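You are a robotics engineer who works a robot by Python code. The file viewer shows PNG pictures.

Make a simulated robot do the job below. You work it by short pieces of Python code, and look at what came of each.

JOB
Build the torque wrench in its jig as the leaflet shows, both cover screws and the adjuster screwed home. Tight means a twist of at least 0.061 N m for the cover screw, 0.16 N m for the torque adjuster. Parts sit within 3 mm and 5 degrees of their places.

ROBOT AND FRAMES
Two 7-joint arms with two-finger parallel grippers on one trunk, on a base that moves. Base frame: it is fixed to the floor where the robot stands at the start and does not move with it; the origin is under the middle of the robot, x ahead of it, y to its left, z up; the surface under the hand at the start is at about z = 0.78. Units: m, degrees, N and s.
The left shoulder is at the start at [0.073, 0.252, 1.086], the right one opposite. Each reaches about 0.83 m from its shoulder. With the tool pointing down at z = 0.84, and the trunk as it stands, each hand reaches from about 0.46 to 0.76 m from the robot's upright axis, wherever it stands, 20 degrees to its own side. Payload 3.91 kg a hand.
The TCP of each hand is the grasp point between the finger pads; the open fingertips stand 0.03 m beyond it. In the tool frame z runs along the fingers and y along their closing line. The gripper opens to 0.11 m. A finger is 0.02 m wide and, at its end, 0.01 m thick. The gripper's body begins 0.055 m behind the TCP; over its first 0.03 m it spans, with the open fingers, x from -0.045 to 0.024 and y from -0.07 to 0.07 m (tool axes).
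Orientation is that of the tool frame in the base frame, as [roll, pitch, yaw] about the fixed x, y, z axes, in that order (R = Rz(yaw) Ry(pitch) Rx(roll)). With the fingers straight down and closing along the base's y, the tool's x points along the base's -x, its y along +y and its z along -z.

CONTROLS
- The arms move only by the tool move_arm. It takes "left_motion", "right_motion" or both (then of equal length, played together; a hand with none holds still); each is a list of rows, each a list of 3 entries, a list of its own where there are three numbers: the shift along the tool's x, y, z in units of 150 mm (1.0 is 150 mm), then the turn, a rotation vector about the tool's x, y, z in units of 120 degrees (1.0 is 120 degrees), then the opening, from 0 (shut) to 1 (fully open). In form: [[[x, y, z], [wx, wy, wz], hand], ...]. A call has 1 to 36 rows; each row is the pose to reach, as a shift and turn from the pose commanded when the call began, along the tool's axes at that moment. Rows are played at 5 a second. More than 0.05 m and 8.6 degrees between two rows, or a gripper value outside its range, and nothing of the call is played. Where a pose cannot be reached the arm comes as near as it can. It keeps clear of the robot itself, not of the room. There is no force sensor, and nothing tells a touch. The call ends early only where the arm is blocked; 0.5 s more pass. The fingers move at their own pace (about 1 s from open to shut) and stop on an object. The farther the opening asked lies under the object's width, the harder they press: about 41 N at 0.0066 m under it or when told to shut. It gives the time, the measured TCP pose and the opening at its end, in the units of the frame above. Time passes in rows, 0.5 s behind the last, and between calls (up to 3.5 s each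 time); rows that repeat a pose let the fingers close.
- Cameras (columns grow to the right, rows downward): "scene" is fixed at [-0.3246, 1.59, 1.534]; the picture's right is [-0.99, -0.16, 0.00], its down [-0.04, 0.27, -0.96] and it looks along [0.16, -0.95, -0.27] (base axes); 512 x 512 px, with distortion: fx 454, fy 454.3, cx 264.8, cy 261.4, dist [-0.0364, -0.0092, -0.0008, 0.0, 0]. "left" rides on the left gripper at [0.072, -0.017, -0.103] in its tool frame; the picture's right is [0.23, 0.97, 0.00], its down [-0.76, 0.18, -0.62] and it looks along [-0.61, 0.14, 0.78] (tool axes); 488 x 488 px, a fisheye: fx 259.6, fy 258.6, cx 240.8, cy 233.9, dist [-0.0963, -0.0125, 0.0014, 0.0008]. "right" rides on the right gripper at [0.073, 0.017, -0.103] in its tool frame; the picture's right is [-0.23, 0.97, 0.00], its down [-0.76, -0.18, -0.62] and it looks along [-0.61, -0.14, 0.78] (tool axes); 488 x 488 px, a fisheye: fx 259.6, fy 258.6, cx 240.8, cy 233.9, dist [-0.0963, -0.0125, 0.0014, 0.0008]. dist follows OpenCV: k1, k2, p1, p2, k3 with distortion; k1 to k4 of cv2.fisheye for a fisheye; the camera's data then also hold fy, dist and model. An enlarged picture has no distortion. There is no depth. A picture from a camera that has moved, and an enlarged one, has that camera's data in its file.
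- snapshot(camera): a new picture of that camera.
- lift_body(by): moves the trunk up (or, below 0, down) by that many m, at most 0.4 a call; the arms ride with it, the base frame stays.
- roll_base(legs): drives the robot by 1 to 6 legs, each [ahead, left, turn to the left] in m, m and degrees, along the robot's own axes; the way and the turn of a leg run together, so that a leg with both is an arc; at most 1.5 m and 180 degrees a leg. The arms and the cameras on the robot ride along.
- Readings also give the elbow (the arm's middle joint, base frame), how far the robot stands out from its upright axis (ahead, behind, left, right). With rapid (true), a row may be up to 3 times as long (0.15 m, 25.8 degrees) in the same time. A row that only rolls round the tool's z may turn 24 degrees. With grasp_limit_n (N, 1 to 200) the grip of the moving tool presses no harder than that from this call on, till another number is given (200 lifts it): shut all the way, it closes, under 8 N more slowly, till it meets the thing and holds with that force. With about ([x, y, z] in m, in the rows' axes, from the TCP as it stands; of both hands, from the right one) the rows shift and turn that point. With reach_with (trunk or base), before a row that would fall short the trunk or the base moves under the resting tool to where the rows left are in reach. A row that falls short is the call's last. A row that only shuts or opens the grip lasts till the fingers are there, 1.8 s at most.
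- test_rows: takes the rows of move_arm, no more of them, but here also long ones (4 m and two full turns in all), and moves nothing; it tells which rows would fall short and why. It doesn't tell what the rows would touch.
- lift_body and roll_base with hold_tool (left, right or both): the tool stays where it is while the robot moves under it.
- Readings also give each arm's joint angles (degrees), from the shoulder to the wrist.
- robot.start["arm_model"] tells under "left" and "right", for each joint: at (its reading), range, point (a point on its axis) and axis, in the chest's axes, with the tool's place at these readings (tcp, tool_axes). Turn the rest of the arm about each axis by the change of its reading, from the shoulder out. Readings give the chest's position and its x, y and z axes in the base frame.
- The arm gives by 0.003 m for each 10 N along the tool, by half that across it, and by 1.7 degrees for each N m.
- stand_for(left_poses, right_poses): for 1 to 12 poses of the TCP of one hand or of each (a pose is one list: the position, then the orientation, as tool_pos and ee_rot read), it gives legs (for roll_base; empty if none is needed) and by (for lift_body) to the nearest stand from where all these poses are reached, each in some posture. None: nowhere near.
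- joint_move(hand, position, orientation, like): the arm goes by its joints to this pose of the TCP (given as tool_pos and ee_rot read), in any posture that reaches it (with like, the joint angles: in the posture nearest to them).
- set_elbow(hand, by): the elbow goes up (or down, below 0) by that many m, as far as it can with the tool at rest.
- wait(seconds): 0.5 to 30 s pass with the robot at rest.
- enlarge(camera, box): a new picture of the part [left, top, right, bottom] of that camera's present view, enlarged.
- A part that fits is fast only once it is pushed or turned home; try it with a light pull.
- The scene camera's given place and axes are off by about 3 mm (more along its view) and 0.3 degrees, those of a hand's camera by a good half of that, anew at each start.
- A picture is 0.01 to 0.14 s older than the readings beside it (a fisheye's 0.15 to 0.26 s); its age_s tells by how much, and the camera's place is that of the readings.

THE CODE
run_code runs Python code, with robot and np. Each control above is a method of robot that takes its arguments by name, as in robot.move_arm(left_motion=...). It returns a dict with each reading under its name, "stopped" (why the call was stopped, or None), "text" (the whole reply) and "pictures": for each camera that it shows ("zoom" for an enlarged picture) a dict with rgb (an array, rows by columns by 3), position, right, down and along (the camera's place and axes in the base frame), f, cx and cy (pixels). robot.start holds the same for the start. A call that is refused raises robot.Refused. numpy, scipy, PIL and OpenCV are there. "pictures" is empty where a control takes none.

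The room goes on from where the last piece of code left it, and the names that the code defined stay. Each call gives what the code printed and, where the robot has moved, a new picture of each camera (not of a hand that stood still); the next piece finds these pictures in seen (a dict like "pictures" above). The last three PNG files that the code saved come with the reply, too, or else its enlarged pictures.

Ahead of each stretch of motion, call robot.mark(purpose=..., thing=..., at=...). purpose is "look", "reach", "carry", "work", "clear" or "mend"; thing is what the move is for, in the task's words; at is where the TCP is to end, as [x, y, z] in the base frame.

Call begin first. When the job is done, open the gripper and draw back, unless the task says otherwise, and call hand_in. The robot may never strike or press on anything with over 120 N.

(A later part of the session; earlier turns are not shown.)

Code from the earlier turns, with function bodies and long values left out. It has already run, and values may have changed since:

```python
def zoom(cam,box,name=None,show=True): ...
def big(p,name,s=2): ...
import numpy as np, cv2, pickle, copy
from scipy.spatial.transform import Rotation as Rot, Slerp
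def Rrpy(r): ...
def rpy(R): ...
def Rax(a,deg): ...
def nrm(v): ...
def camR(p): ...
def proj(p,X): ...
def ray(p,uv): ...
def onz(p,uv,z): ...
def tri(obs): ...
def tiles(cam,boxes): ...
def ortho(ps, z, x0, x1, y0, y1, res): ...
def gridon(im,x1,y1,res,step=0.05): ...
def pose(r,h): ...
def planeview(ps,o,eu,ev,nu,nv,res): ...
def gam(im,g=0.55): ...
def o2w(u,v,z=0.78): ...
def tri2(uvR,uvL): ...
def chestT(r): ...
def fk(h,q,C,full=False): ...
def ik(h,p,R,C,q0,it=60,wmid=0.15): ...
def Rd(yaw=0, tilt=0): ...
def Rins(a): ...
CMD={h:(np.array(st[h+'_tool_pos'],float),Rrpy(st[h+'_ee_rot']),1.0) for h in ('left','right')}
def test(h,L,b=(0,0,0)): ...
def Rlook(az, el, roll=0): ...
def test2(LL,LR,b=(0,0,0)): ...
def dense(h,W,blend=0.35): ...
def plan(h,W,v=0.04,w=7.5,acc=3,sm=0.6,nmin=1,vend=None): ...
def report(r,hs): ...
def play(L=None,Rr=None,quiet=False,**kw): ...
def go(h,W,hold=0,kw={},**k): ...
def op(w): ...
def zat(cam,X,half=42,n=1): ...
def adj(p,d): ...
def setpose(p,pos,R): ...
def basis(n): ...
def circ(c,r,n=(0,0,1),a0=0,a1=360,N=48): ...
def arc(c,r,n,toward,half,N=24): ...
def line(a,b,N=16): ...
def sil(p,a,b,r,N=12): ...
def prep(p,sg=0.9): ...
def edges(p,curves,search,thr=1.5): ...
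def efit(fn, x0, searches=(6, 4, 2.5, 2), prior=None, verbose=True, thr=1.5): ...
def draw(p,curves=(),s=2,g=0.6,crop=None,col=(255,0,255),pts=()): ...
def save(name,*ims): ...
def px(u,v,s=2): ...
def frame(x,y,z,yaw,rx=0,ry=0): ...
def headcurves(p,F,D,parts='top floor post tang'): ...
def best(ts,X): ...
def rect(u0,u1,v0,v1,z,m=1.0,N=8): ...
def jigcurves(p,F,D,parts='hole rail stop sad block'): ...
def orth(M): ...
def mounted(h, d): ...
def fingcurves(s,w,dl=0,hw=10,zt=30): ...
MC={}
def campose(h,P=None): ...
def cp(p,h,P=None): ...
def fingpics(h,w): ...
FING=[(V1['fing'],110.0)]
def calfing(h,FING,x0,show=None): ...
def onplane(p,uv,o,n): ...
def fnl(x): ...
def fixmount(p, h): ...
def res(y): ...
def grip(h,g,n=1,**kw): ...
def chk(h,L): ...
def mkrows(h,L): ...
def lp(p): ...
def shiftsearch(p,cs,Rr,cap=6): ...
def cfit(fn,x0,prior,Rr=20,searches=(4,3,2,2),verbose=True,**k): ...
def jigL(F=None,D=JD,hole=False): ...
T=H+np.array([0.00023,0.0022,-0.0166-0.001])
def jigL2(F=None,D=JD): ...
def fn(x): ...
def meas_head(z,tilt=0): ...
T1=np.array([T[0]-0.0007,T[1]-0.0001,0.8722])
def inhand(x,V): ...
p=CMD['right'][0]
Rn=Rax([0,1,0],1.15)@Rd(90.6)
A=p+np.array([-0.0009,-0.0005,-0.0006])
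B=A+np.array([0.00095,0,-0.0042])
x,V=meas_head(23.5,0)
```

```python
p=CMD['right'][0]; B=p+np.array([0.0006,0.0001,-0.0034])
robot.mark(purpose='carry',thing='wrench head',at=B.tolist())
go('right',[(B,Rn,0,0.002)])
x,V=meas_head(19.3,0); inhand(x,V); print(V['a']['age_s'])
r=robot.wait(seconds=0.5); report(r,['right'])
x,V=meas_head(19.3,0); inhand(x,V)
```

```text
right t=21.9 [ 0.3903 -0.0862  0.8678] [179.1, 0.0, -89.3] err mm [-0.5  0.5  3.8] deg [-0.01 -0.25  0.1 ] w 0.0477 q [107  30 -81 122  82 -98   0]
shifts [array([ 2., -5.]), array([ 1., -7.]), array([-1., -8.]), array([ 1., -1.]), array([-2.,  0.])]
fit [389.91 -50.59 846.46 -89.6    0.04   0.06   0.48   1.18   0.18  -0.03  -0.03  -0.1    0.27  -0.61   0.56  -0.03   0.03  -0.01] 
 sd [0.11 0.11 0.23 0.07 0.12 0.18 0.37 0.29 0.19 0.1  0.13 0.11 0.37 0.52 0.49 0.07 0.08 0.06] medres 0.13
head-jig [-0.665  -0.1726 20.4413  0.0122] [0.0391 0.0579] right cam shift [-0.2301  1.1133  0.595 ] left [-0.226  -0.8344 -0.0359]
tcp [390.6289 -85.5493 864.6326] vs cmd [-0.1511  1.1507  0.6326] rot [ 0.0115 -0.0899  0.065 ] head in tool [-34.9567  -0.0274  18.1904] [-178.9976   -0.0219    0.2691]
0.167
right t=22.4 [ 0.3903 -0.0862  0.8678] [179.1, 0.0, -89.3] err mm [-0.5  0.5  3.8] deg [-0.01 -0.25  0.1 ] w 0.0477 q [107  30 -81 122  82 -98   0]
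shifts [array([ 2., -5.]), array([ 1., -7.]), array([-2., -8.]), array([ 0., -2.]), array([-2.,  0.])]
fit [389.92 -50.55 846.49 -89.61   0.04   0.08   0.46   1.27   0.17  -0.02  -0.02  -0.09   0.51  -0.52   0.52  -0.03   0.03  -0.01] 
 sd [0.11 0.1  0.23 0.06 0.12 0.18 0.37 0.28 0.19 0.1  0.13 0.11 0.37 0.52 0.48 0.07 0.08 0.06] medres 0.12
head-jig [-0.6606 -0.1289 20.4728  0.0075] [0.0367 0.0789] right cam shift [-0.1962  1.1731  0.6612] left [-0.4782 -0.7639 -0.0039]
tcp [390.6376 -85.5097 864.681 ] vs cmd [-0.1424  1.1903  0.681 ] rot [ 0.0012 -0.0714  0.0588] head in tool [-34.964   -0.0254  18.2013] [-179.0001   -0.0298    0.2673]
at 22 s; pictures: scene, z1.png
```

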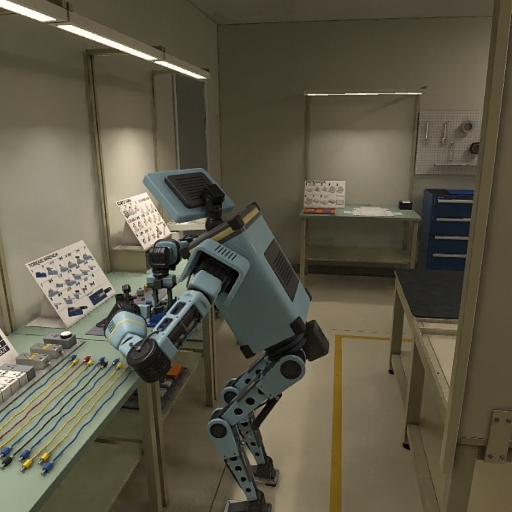

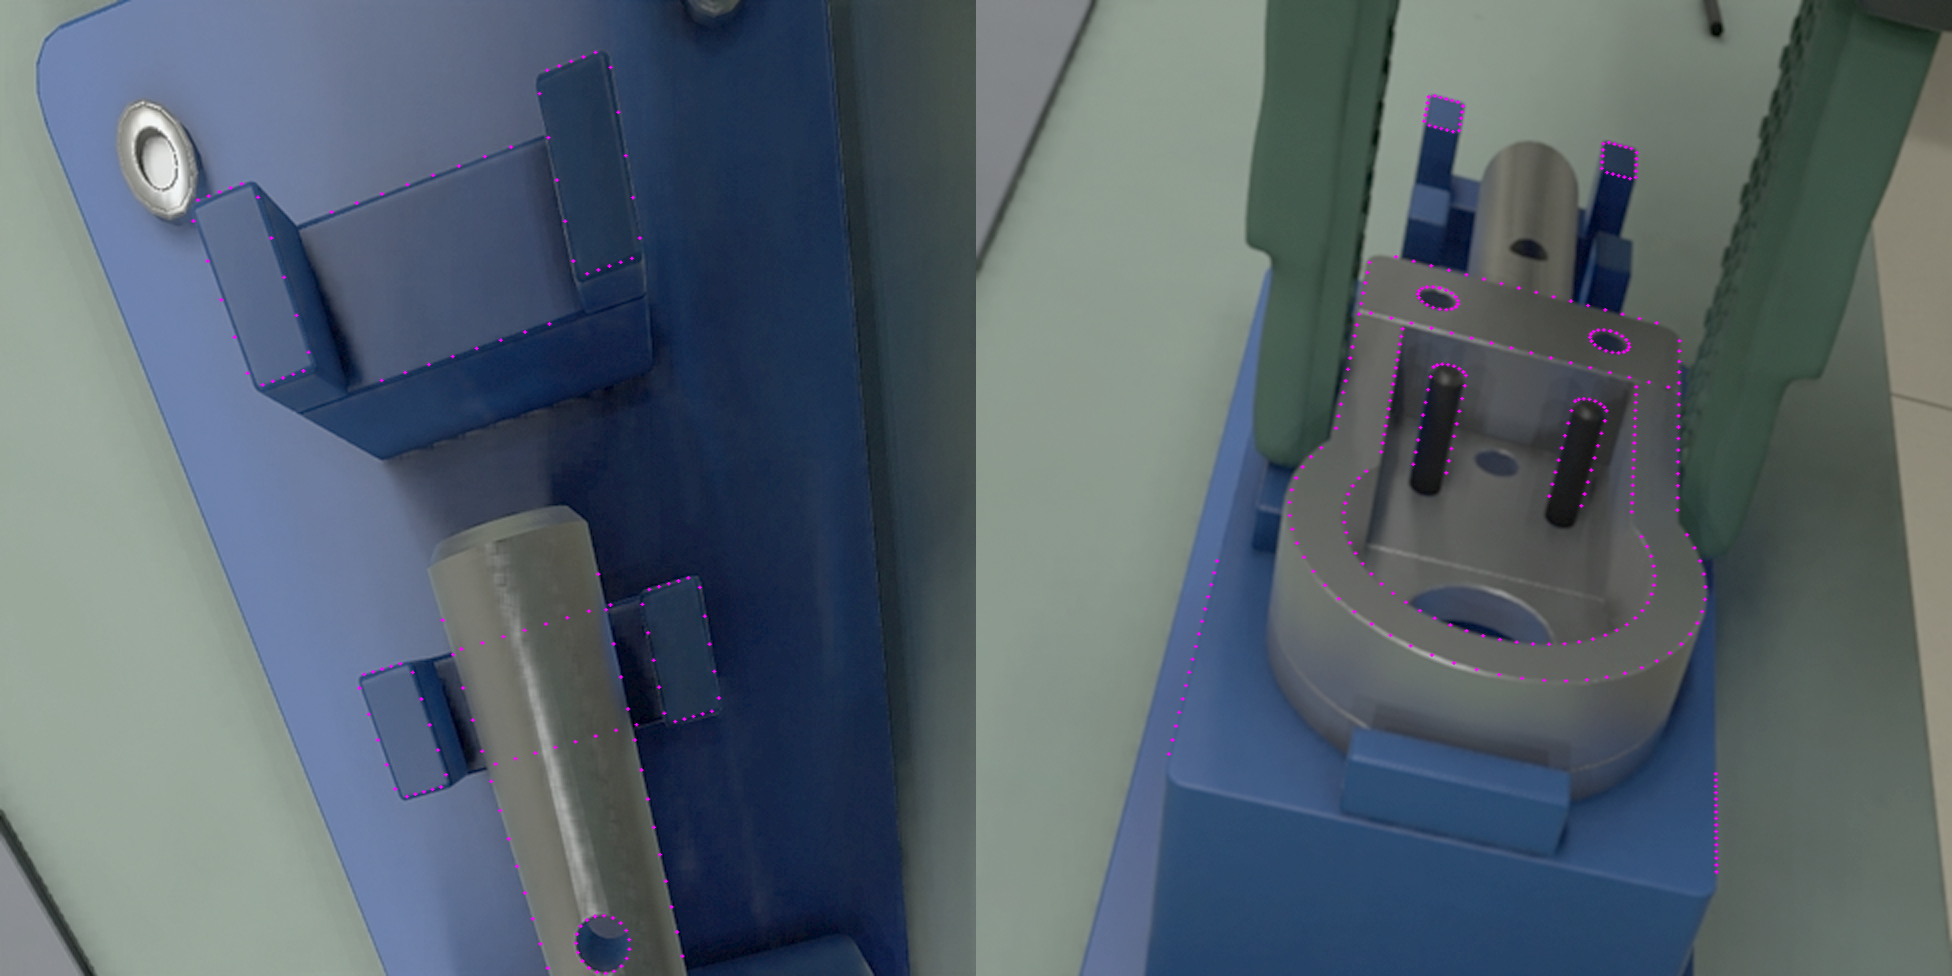

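```python
headx=x[:6].copy()
V5={'R':[zat('right',X,42,2) for X in ([0.61,-0.19,0.81],[0.56,-0.17,0.79],[0.55,-0.25,0.79])],'L':[zat('left',X,36,2) for X in ([0.61,-0.19,0.81],[0.57,-0.22,0.79])],'P':CMD['right'][:2]}
save('z1.png',*[draw(p) for p in V5['R'][:2]]); save('z2.png',*[draw(p) for p in V5['L']])
save('z3.png',draw(zoom('left',[5,60,95,150])),draw(zoom('right',[0,250,90,340])))
```

```text
at 22 s; pictures: z1.png, z2.png, z3.png
```

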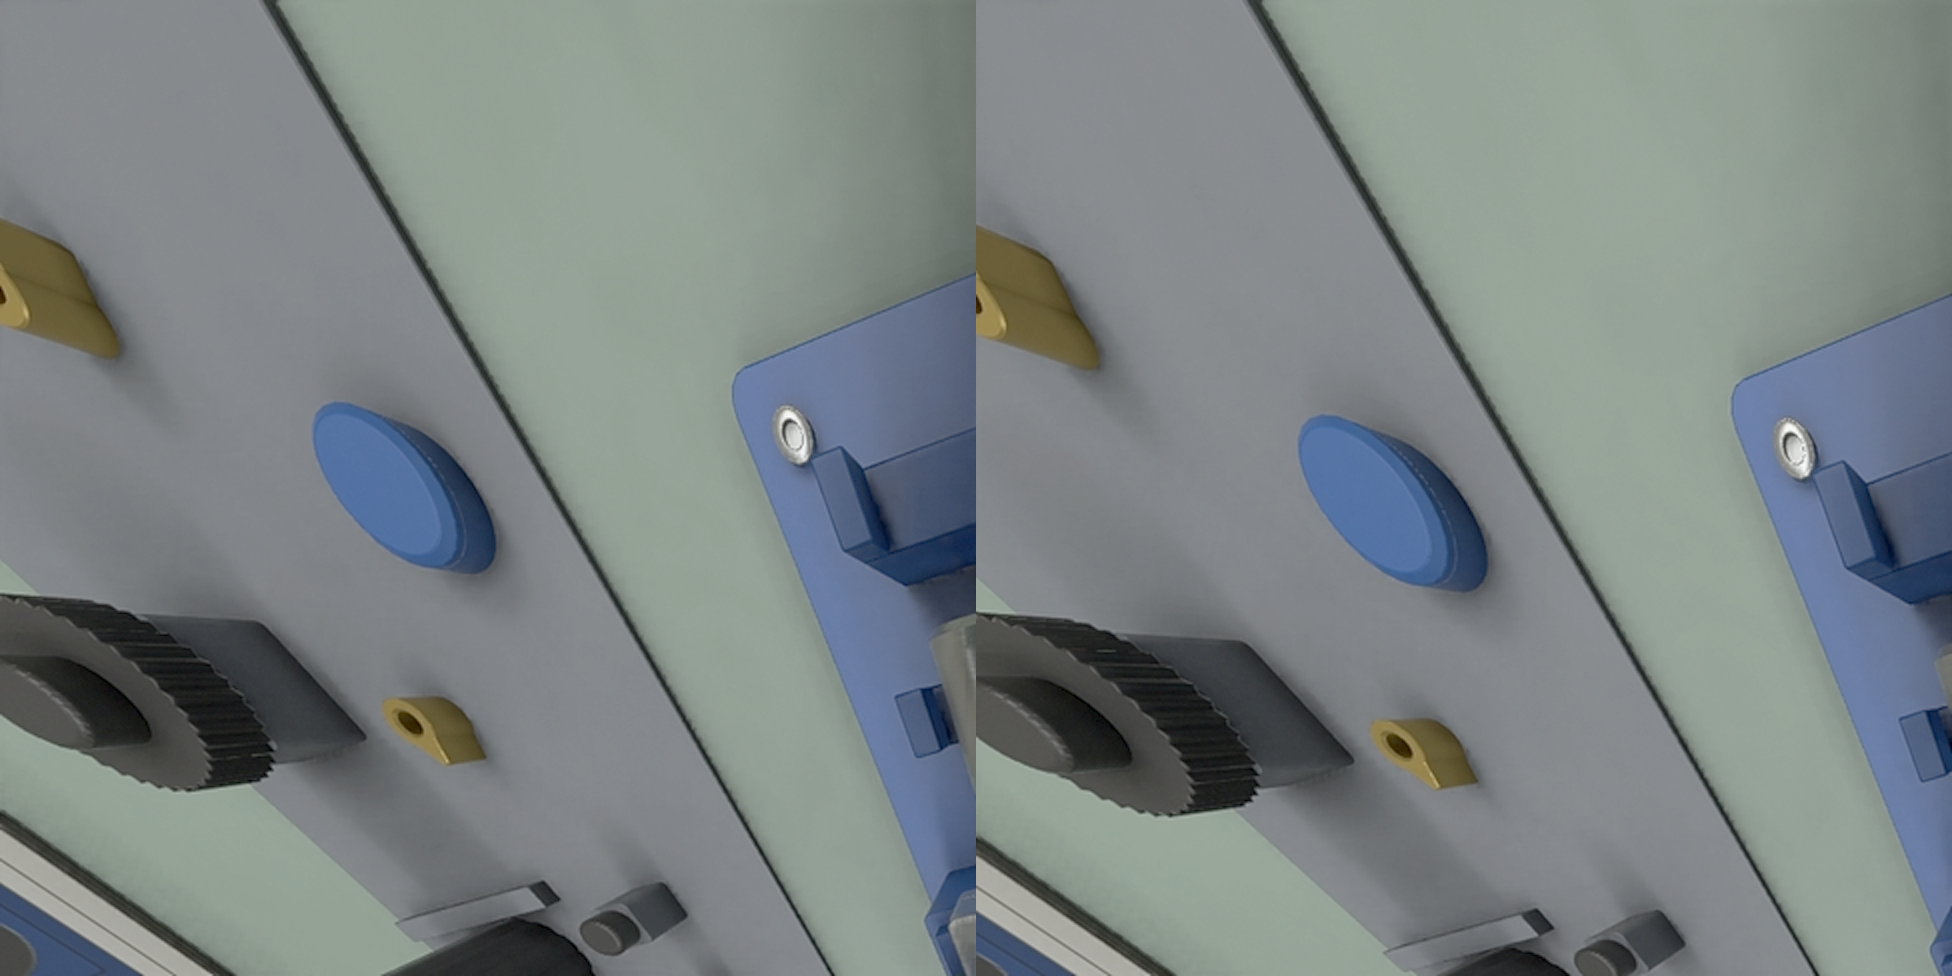

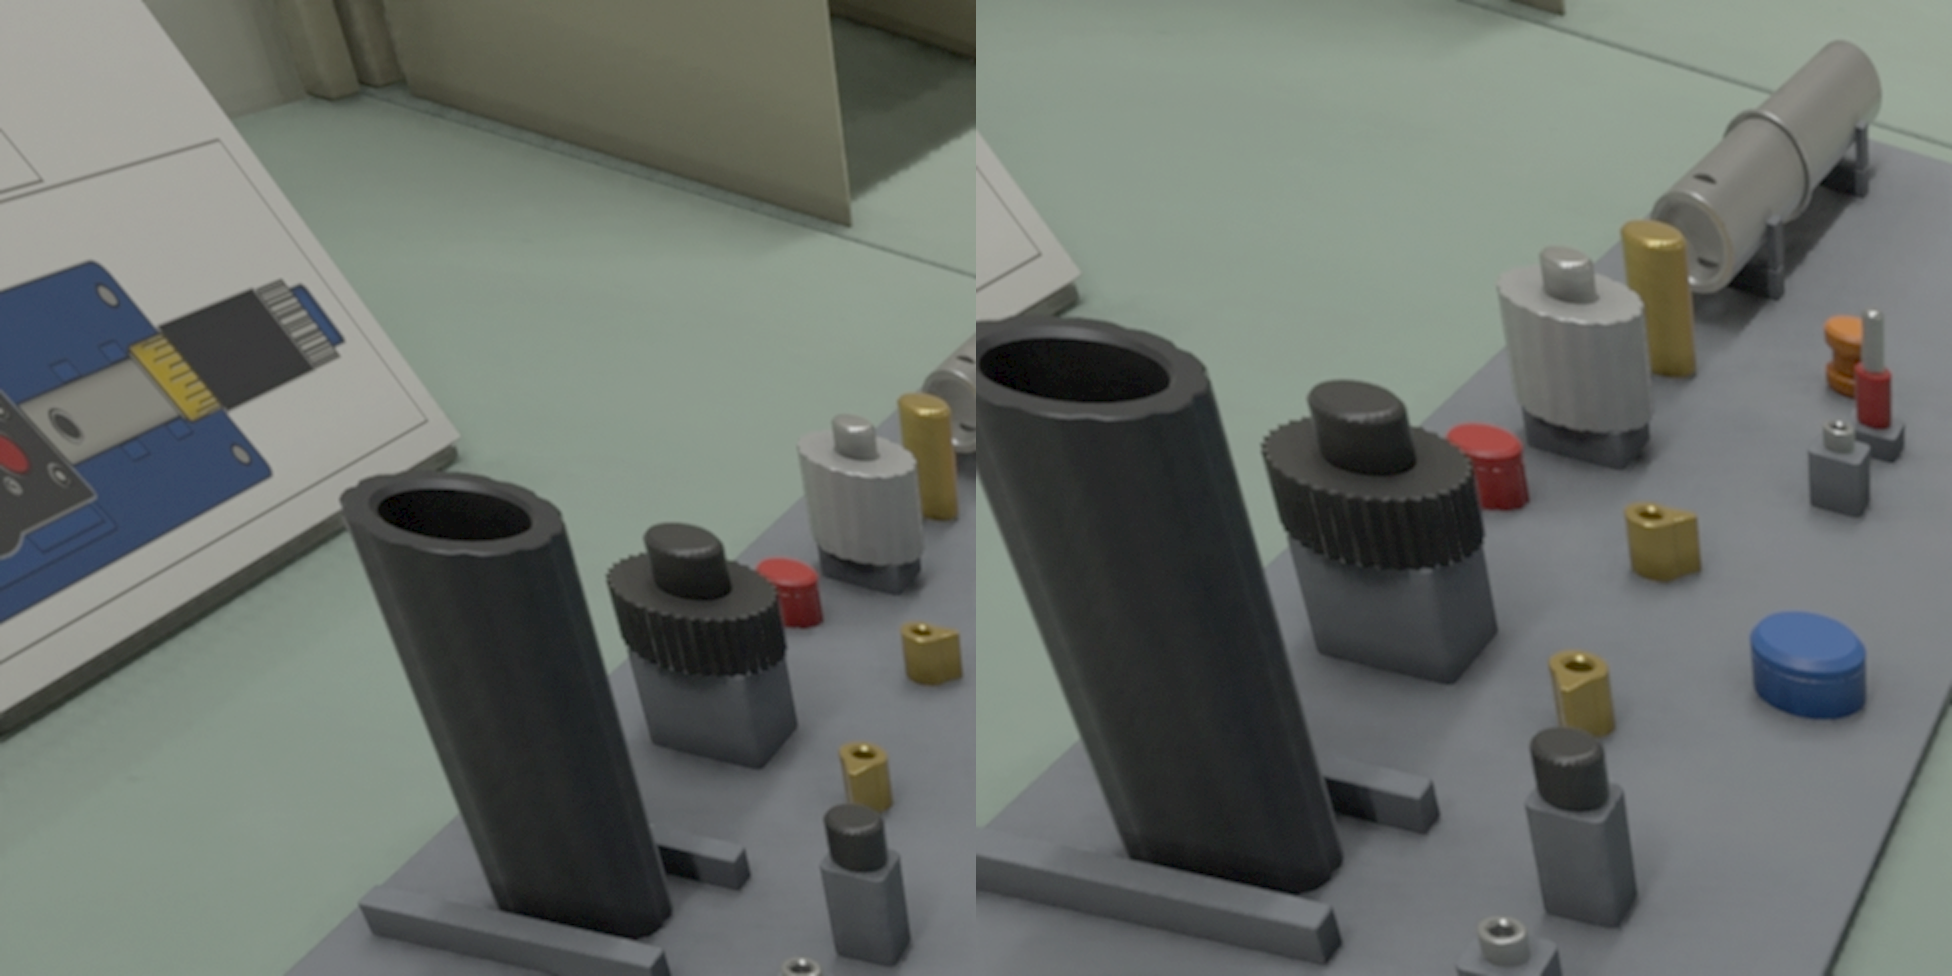

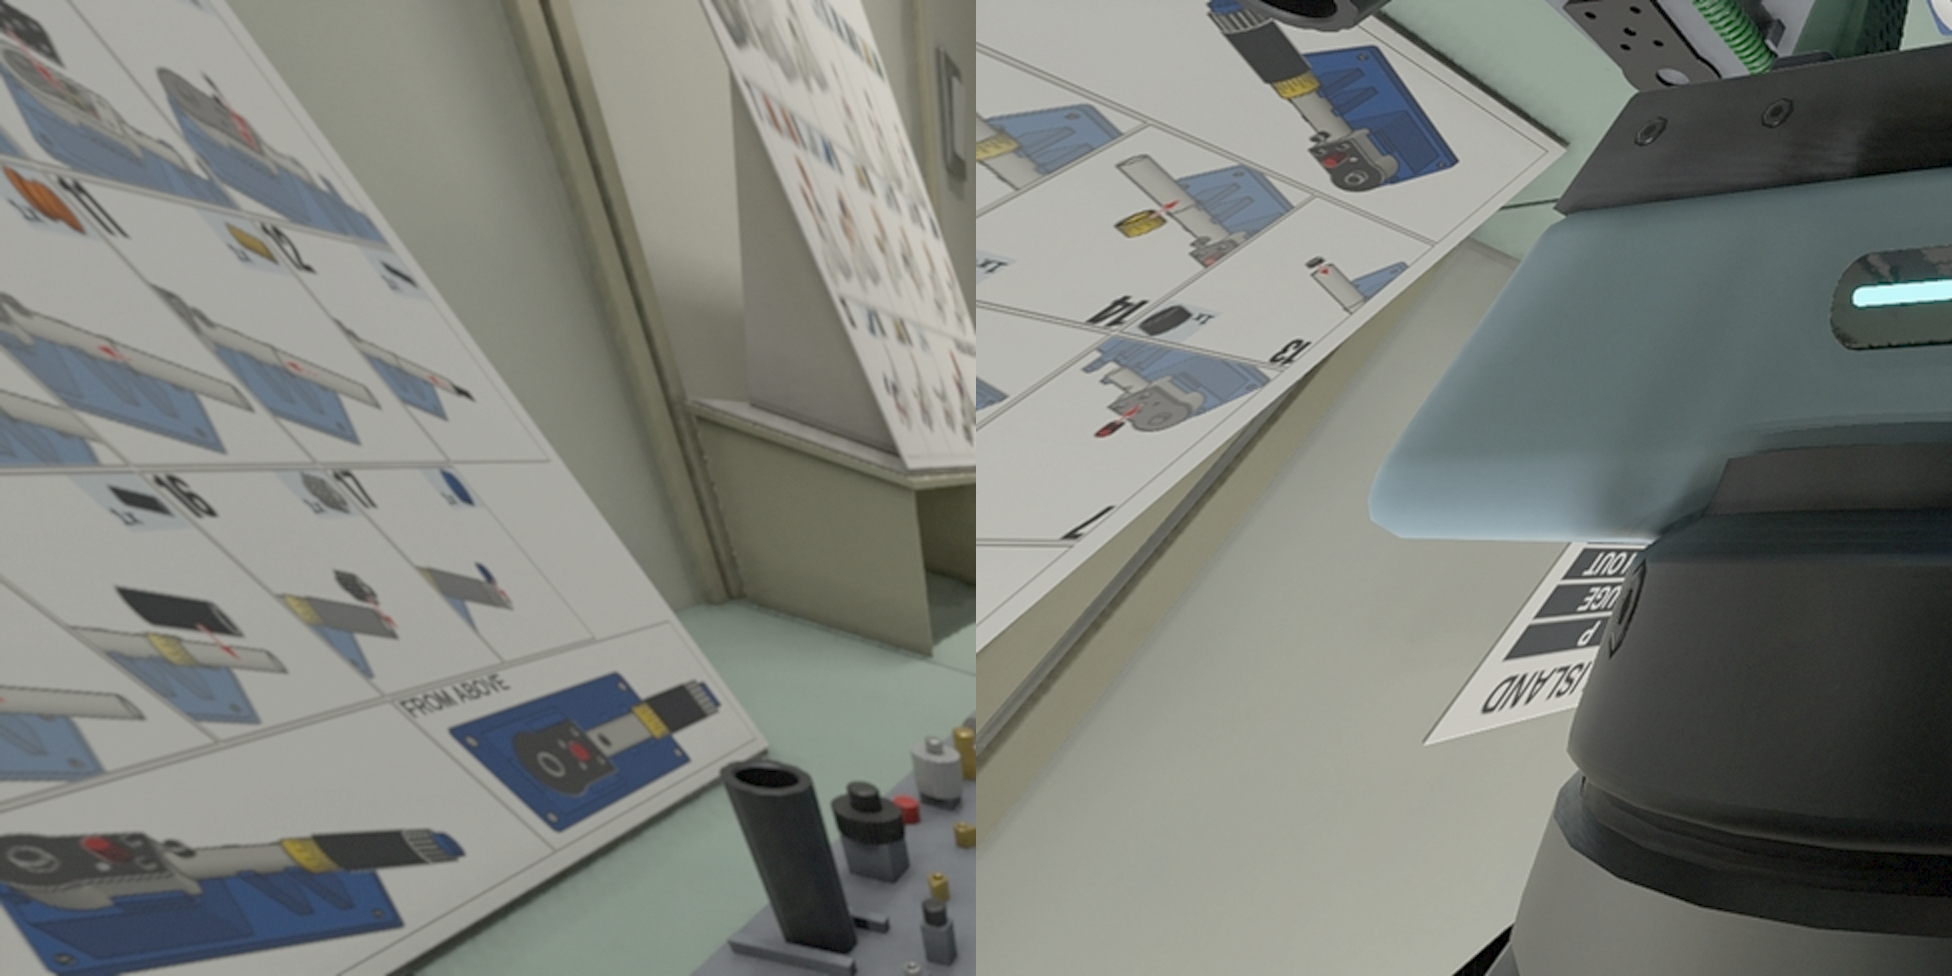

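```python
L2=lp(V5['L'][1]); R1=cp(V5['R'][0],'right')
print('pawlB',tri([(L2,px(1578-976,661)),(R1,px(408,717))]))
print('cap',tri([(L2,px(1808-976,640)),(R1,px(382,482))]))
R2=zoom('right',[0,115,60,175]); R2=cp(R2,'right')
save('z1.png',draw(R2))
sc=zoom('scene',[28,245,108,325])
Lf=lp(zoom('left',[5,60,95,150]))
cBR=tri([(sc,px(1383,467,3)),(Lf,px(548,462))]); cB=tri([(sc,px(1392,768,3)),(Lf,px(594,638))]); cC=tri([(sc,px(1105,950,3)),(Lf,px(384,695))]); cD=tri([(sc,px(1247,540,3)),(Lf,px(432,465))])
print(cBR,cB,cC,cD)
```

```text
pawlB (array([ 0.5612, -0.1904,  0.7909]), array([1.4273, 1.4273]))
cap (array([ 0.5221, -0.2281,  0.7896]), array([0.8643, 0.8643]))
(array([ 0.8024, -0.3288,  0.9063]), array([6.929, 6.929])) (array([ 0.7491, -0.2337,  0.8597]), array([5.7769, 5.7769])) (array([ 0.7503, -0.1085,  0.8587]), array([4.0418, 4.0418])) (array([ 0.7858, -0.2354,  0.9128]), array([9.3818, 9.3818]))
at 22 s; pictures: z1.png
```

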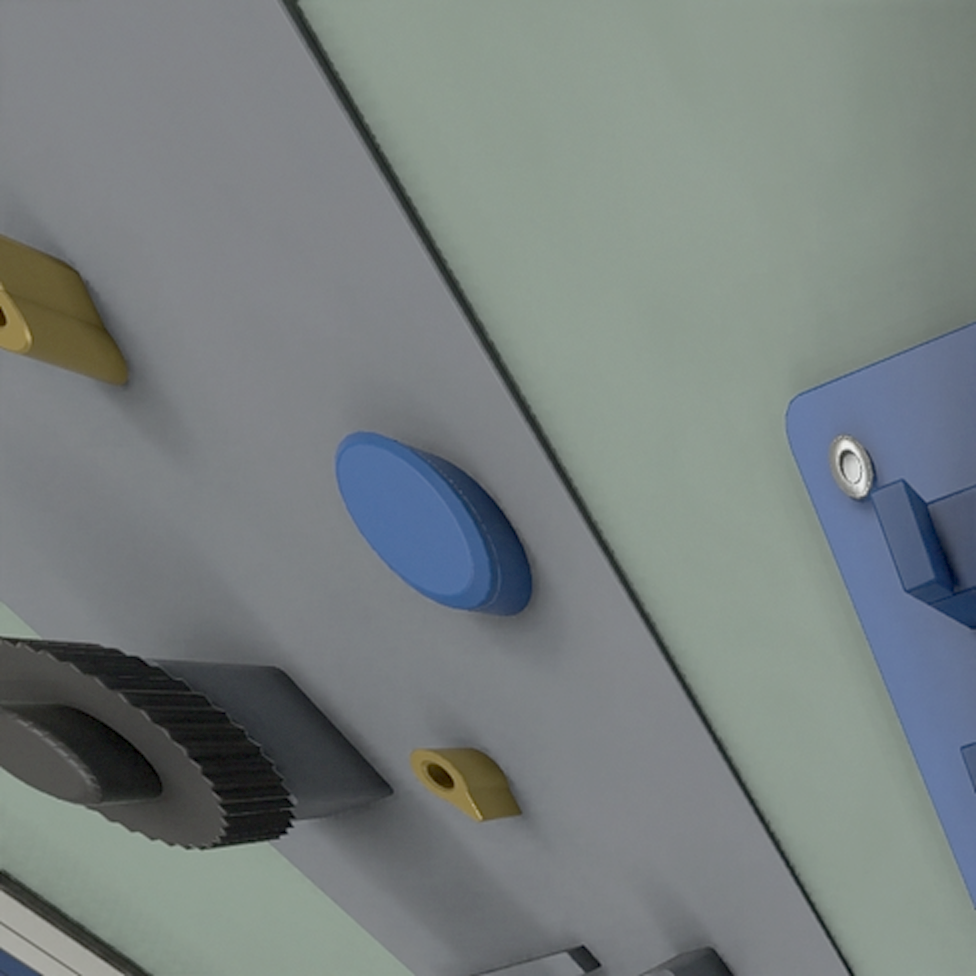

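```python
print(tri([(L2,px(381,402)),(R1,px(15,700))]))
gX=tri([(L2,px(381,402)),(R1,px(15,700))])[0]
p,R,_=CMD['right']
robot.mark(purpose='clear',thing='wrench head',at=(p+[0,0,0.05]).tolist())
play(None,[(p+[0,0,0.0015],R,op(0.056)),(p+[0,0,0.0025],R,op(0.062))],quiet=True)
Hg=np.array([gX[0],gX[1],0.884])
W=[(p+[0,0,0.06],Rd(90),op(0.062)),(np.array([0.53,-0.19,0.925]),Rd(90),op(0.045)),(Hg+[0,0,0.02],Rd(90),op(0.04)),(Hg,Rd(90),op(0.04),0.02)]
t=chk('right',plan('right',W)); print(t)
robot.mark(purpose='reach',thing='ratchet gear',at=Hg.tolist())
go('right',W)
a=cp(zat('right',gX,50,2),'right'); robot.wait(seconds=0.5); b=cp(zat('right',gX,50,2),'right')
save('z1.png',draw(a,[circ(gX,0.009)]),draw(b,[circ(gX,0.009)]))
print(cv2.phaseCorrelate(a['rgb'][...,1].astype(np.float32),b['rgb'][...,1].astype(np.float32)),a['cx'],b['cx'],a['cy'],b['cy'])
```

```text
(array([ 0.6055, -0.2058,  0.8252]), array([0.1963, 0.1963]))
every row is in reach
right t=25.7 [ 0.6046 -0.2047  0.8842] [-180.0, -0.1, -89.8] err mm [-0.9  1.1  0.2] deg [-0.1 -0.   0.2] w 0.0397 q [113  32 -79  79  82 -95 -45]
((3.5877321324167326, 7.616450701384082), 0.49090562951660155) 248.0 247.7 530.9 535.3
at 26 s; pictures: scene, right, z1.png
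```

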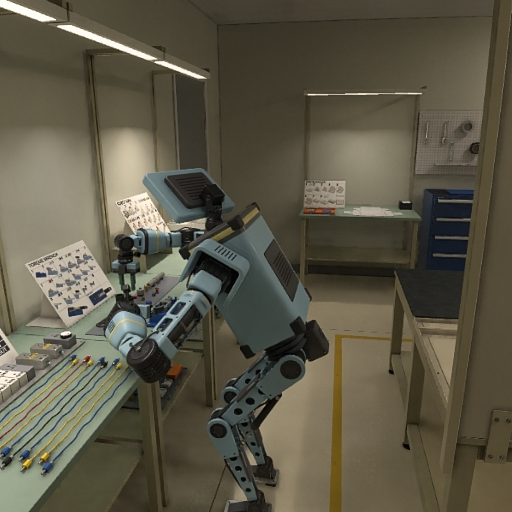

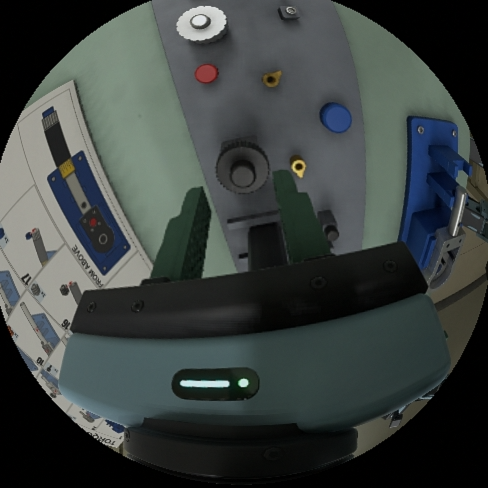

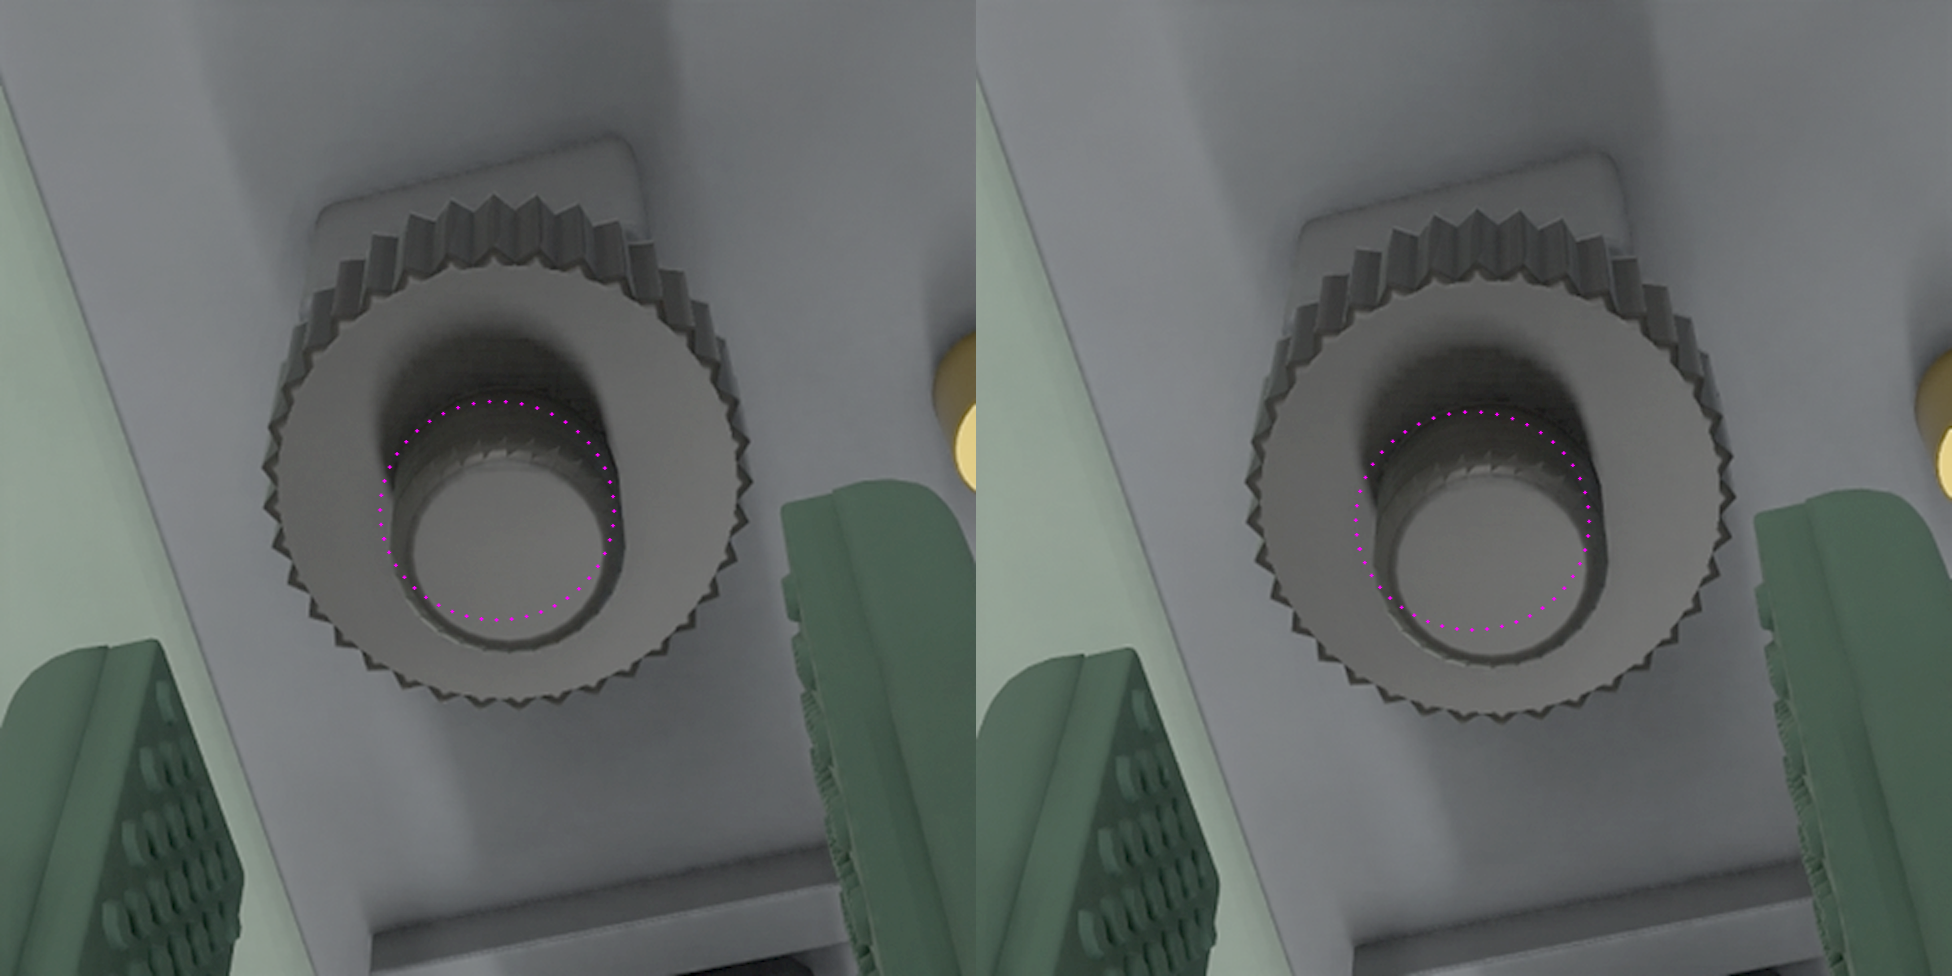

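```python
PARTS={'gear':gX,'pawlB':[0.5612,-0.1904,0.792],'pawlA':[0.5715,-0.2655,0.7925],'cap':[0.522,-0.228,0.79],'knob':[0.612,-0.277,0.793],'adj':[0.607,-0.325,0.81],'screwA':[0.5418,-0.3294,0.7977],'pin':[0.5405,-0.1237,0.812]}
V6={k:cp(zat('right',X,42,2),'right') for k,X in PARTS.items()}
FING.append((fingpics('right',39.7),39.7))
c=cp(seen['right'],'right')
def leaf(y,z): return np.array([0.75+(z-0.859)*0.68,y,z])
for y,z in [(-0.1,1.03),(-0.2,1.03),(-0.3,1.03),(-0.2,0.96)]: print(proj(c,leaf(y,z)),proj(lp(robot.snapshot(camera='left')['pictures']['left']),leaf(y,z)))
ims=[]
for b in ([0,320,70,390],[10,360,80,430]):
    try: ims.append(draw(zoom('right',b)))
    except Exception as e: print(e)
save('z1.png',*ims)
save('z2.png',draw(V6['pawlB']),draw(V6['pawlA']))
```

```text
[ 45.8507 412.8409] [13.9399 57.0421]
[ -9.2898 367.8289] [42.0061 38.3447]
[-54.7405 297.8068] [66.7801 26.0872]
[  5.1401 329.2989] [48.5878 53.7796]
at 26 s; pictures: z1.png, z2.png
```

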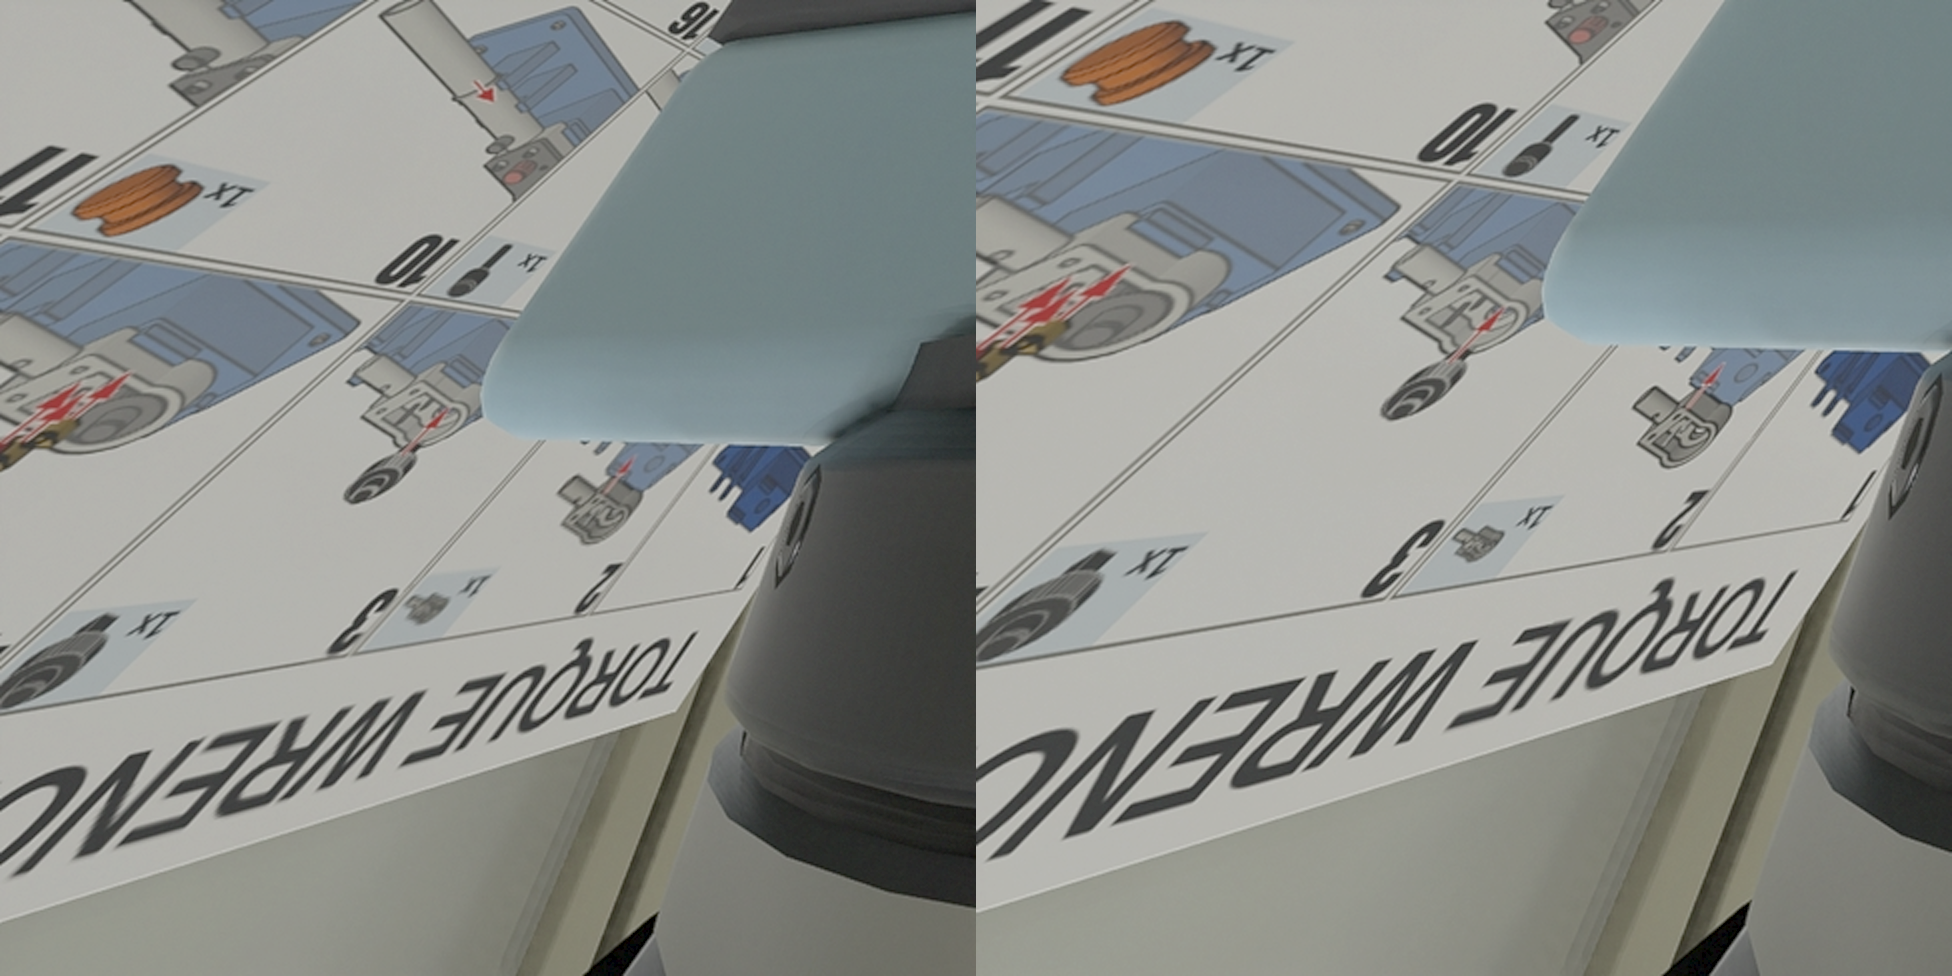

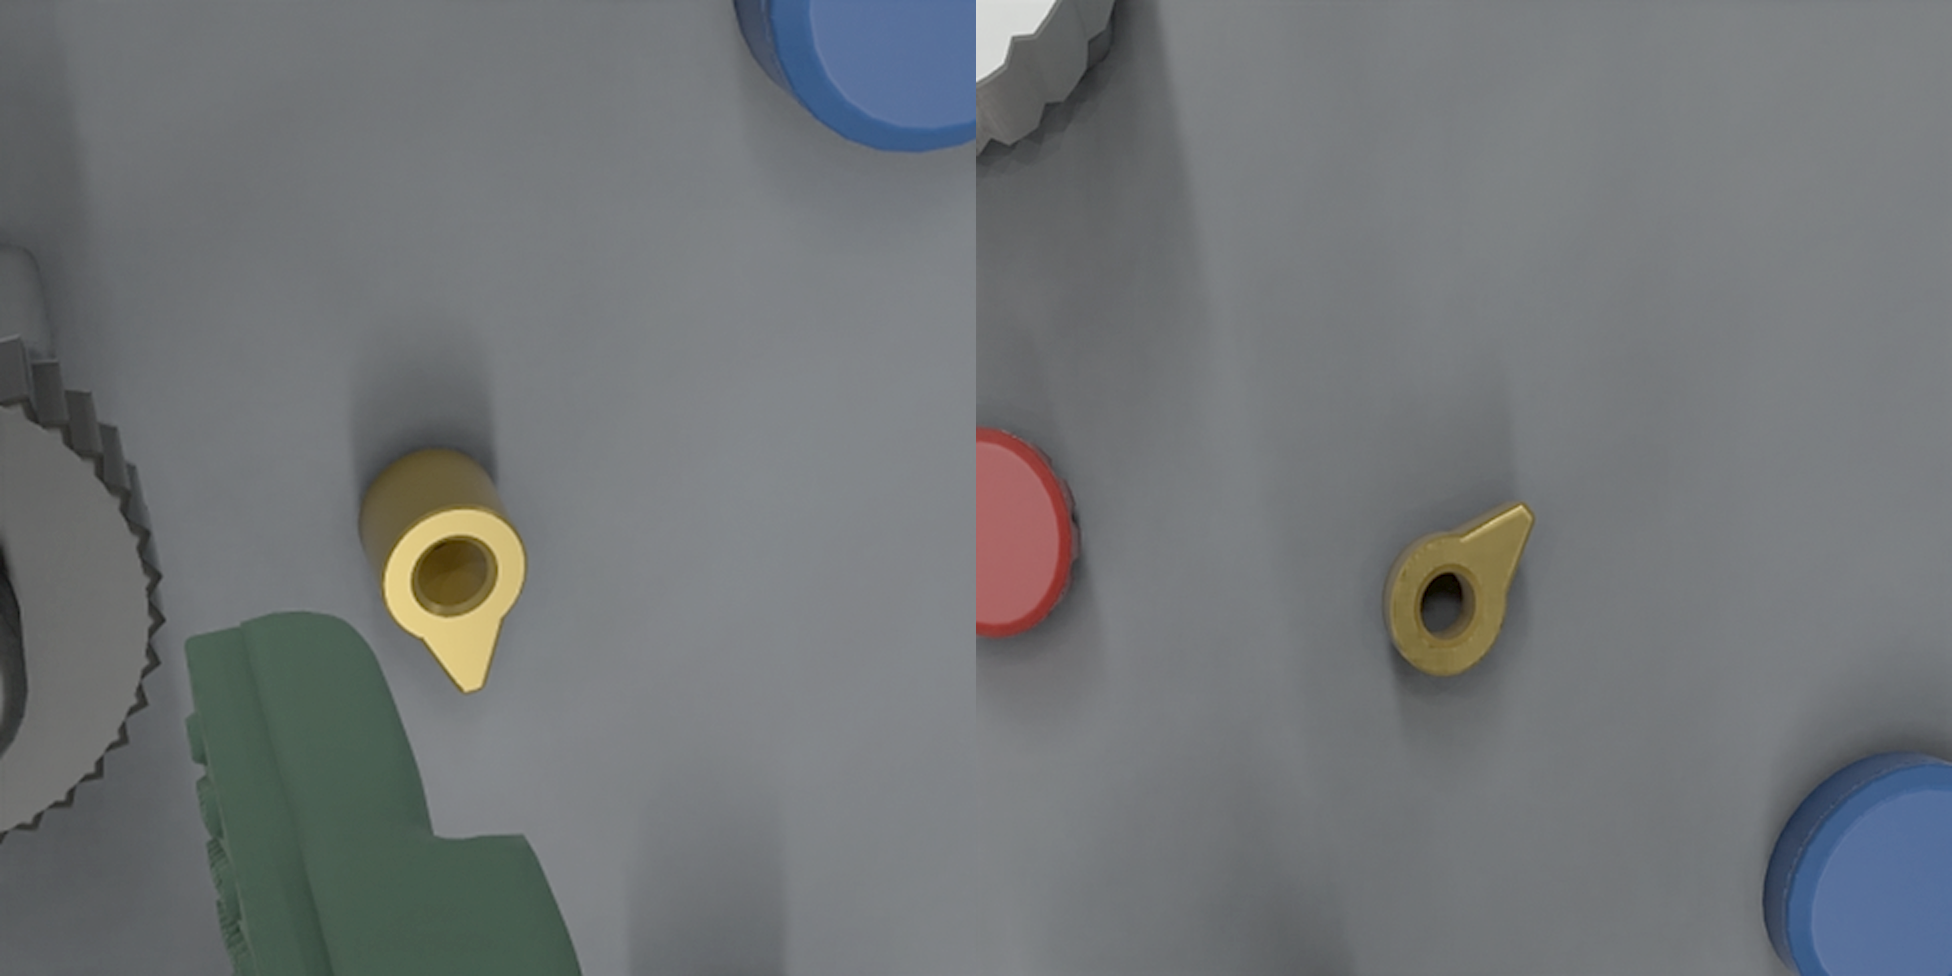

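```python
LT=[]
for b in ([20,40,60,80],[35,30,70,65],[45,25,80,60]):
    try:
        ps=[zoom('left',b) for _ in range(4)]; p=ps[0]; p['rgb']=np.mean([q['rgb'] for q in ps],0).astype(np.uint8); LT.append(lp(p))
    except Exception as e: print(e)
save('z1.png',*[draw(p,s=1) for p in LT])
ev=-nrm([0.68,0,1]); 
im=planeview(LT,leaf(-0.09,1.06),np.array([0,-1,0]),ev,1800,1000,0.00012)
save('z2.png',gam(im,0.7))
```

```text
at 26 s; pictures: z1.png, z2.png
```

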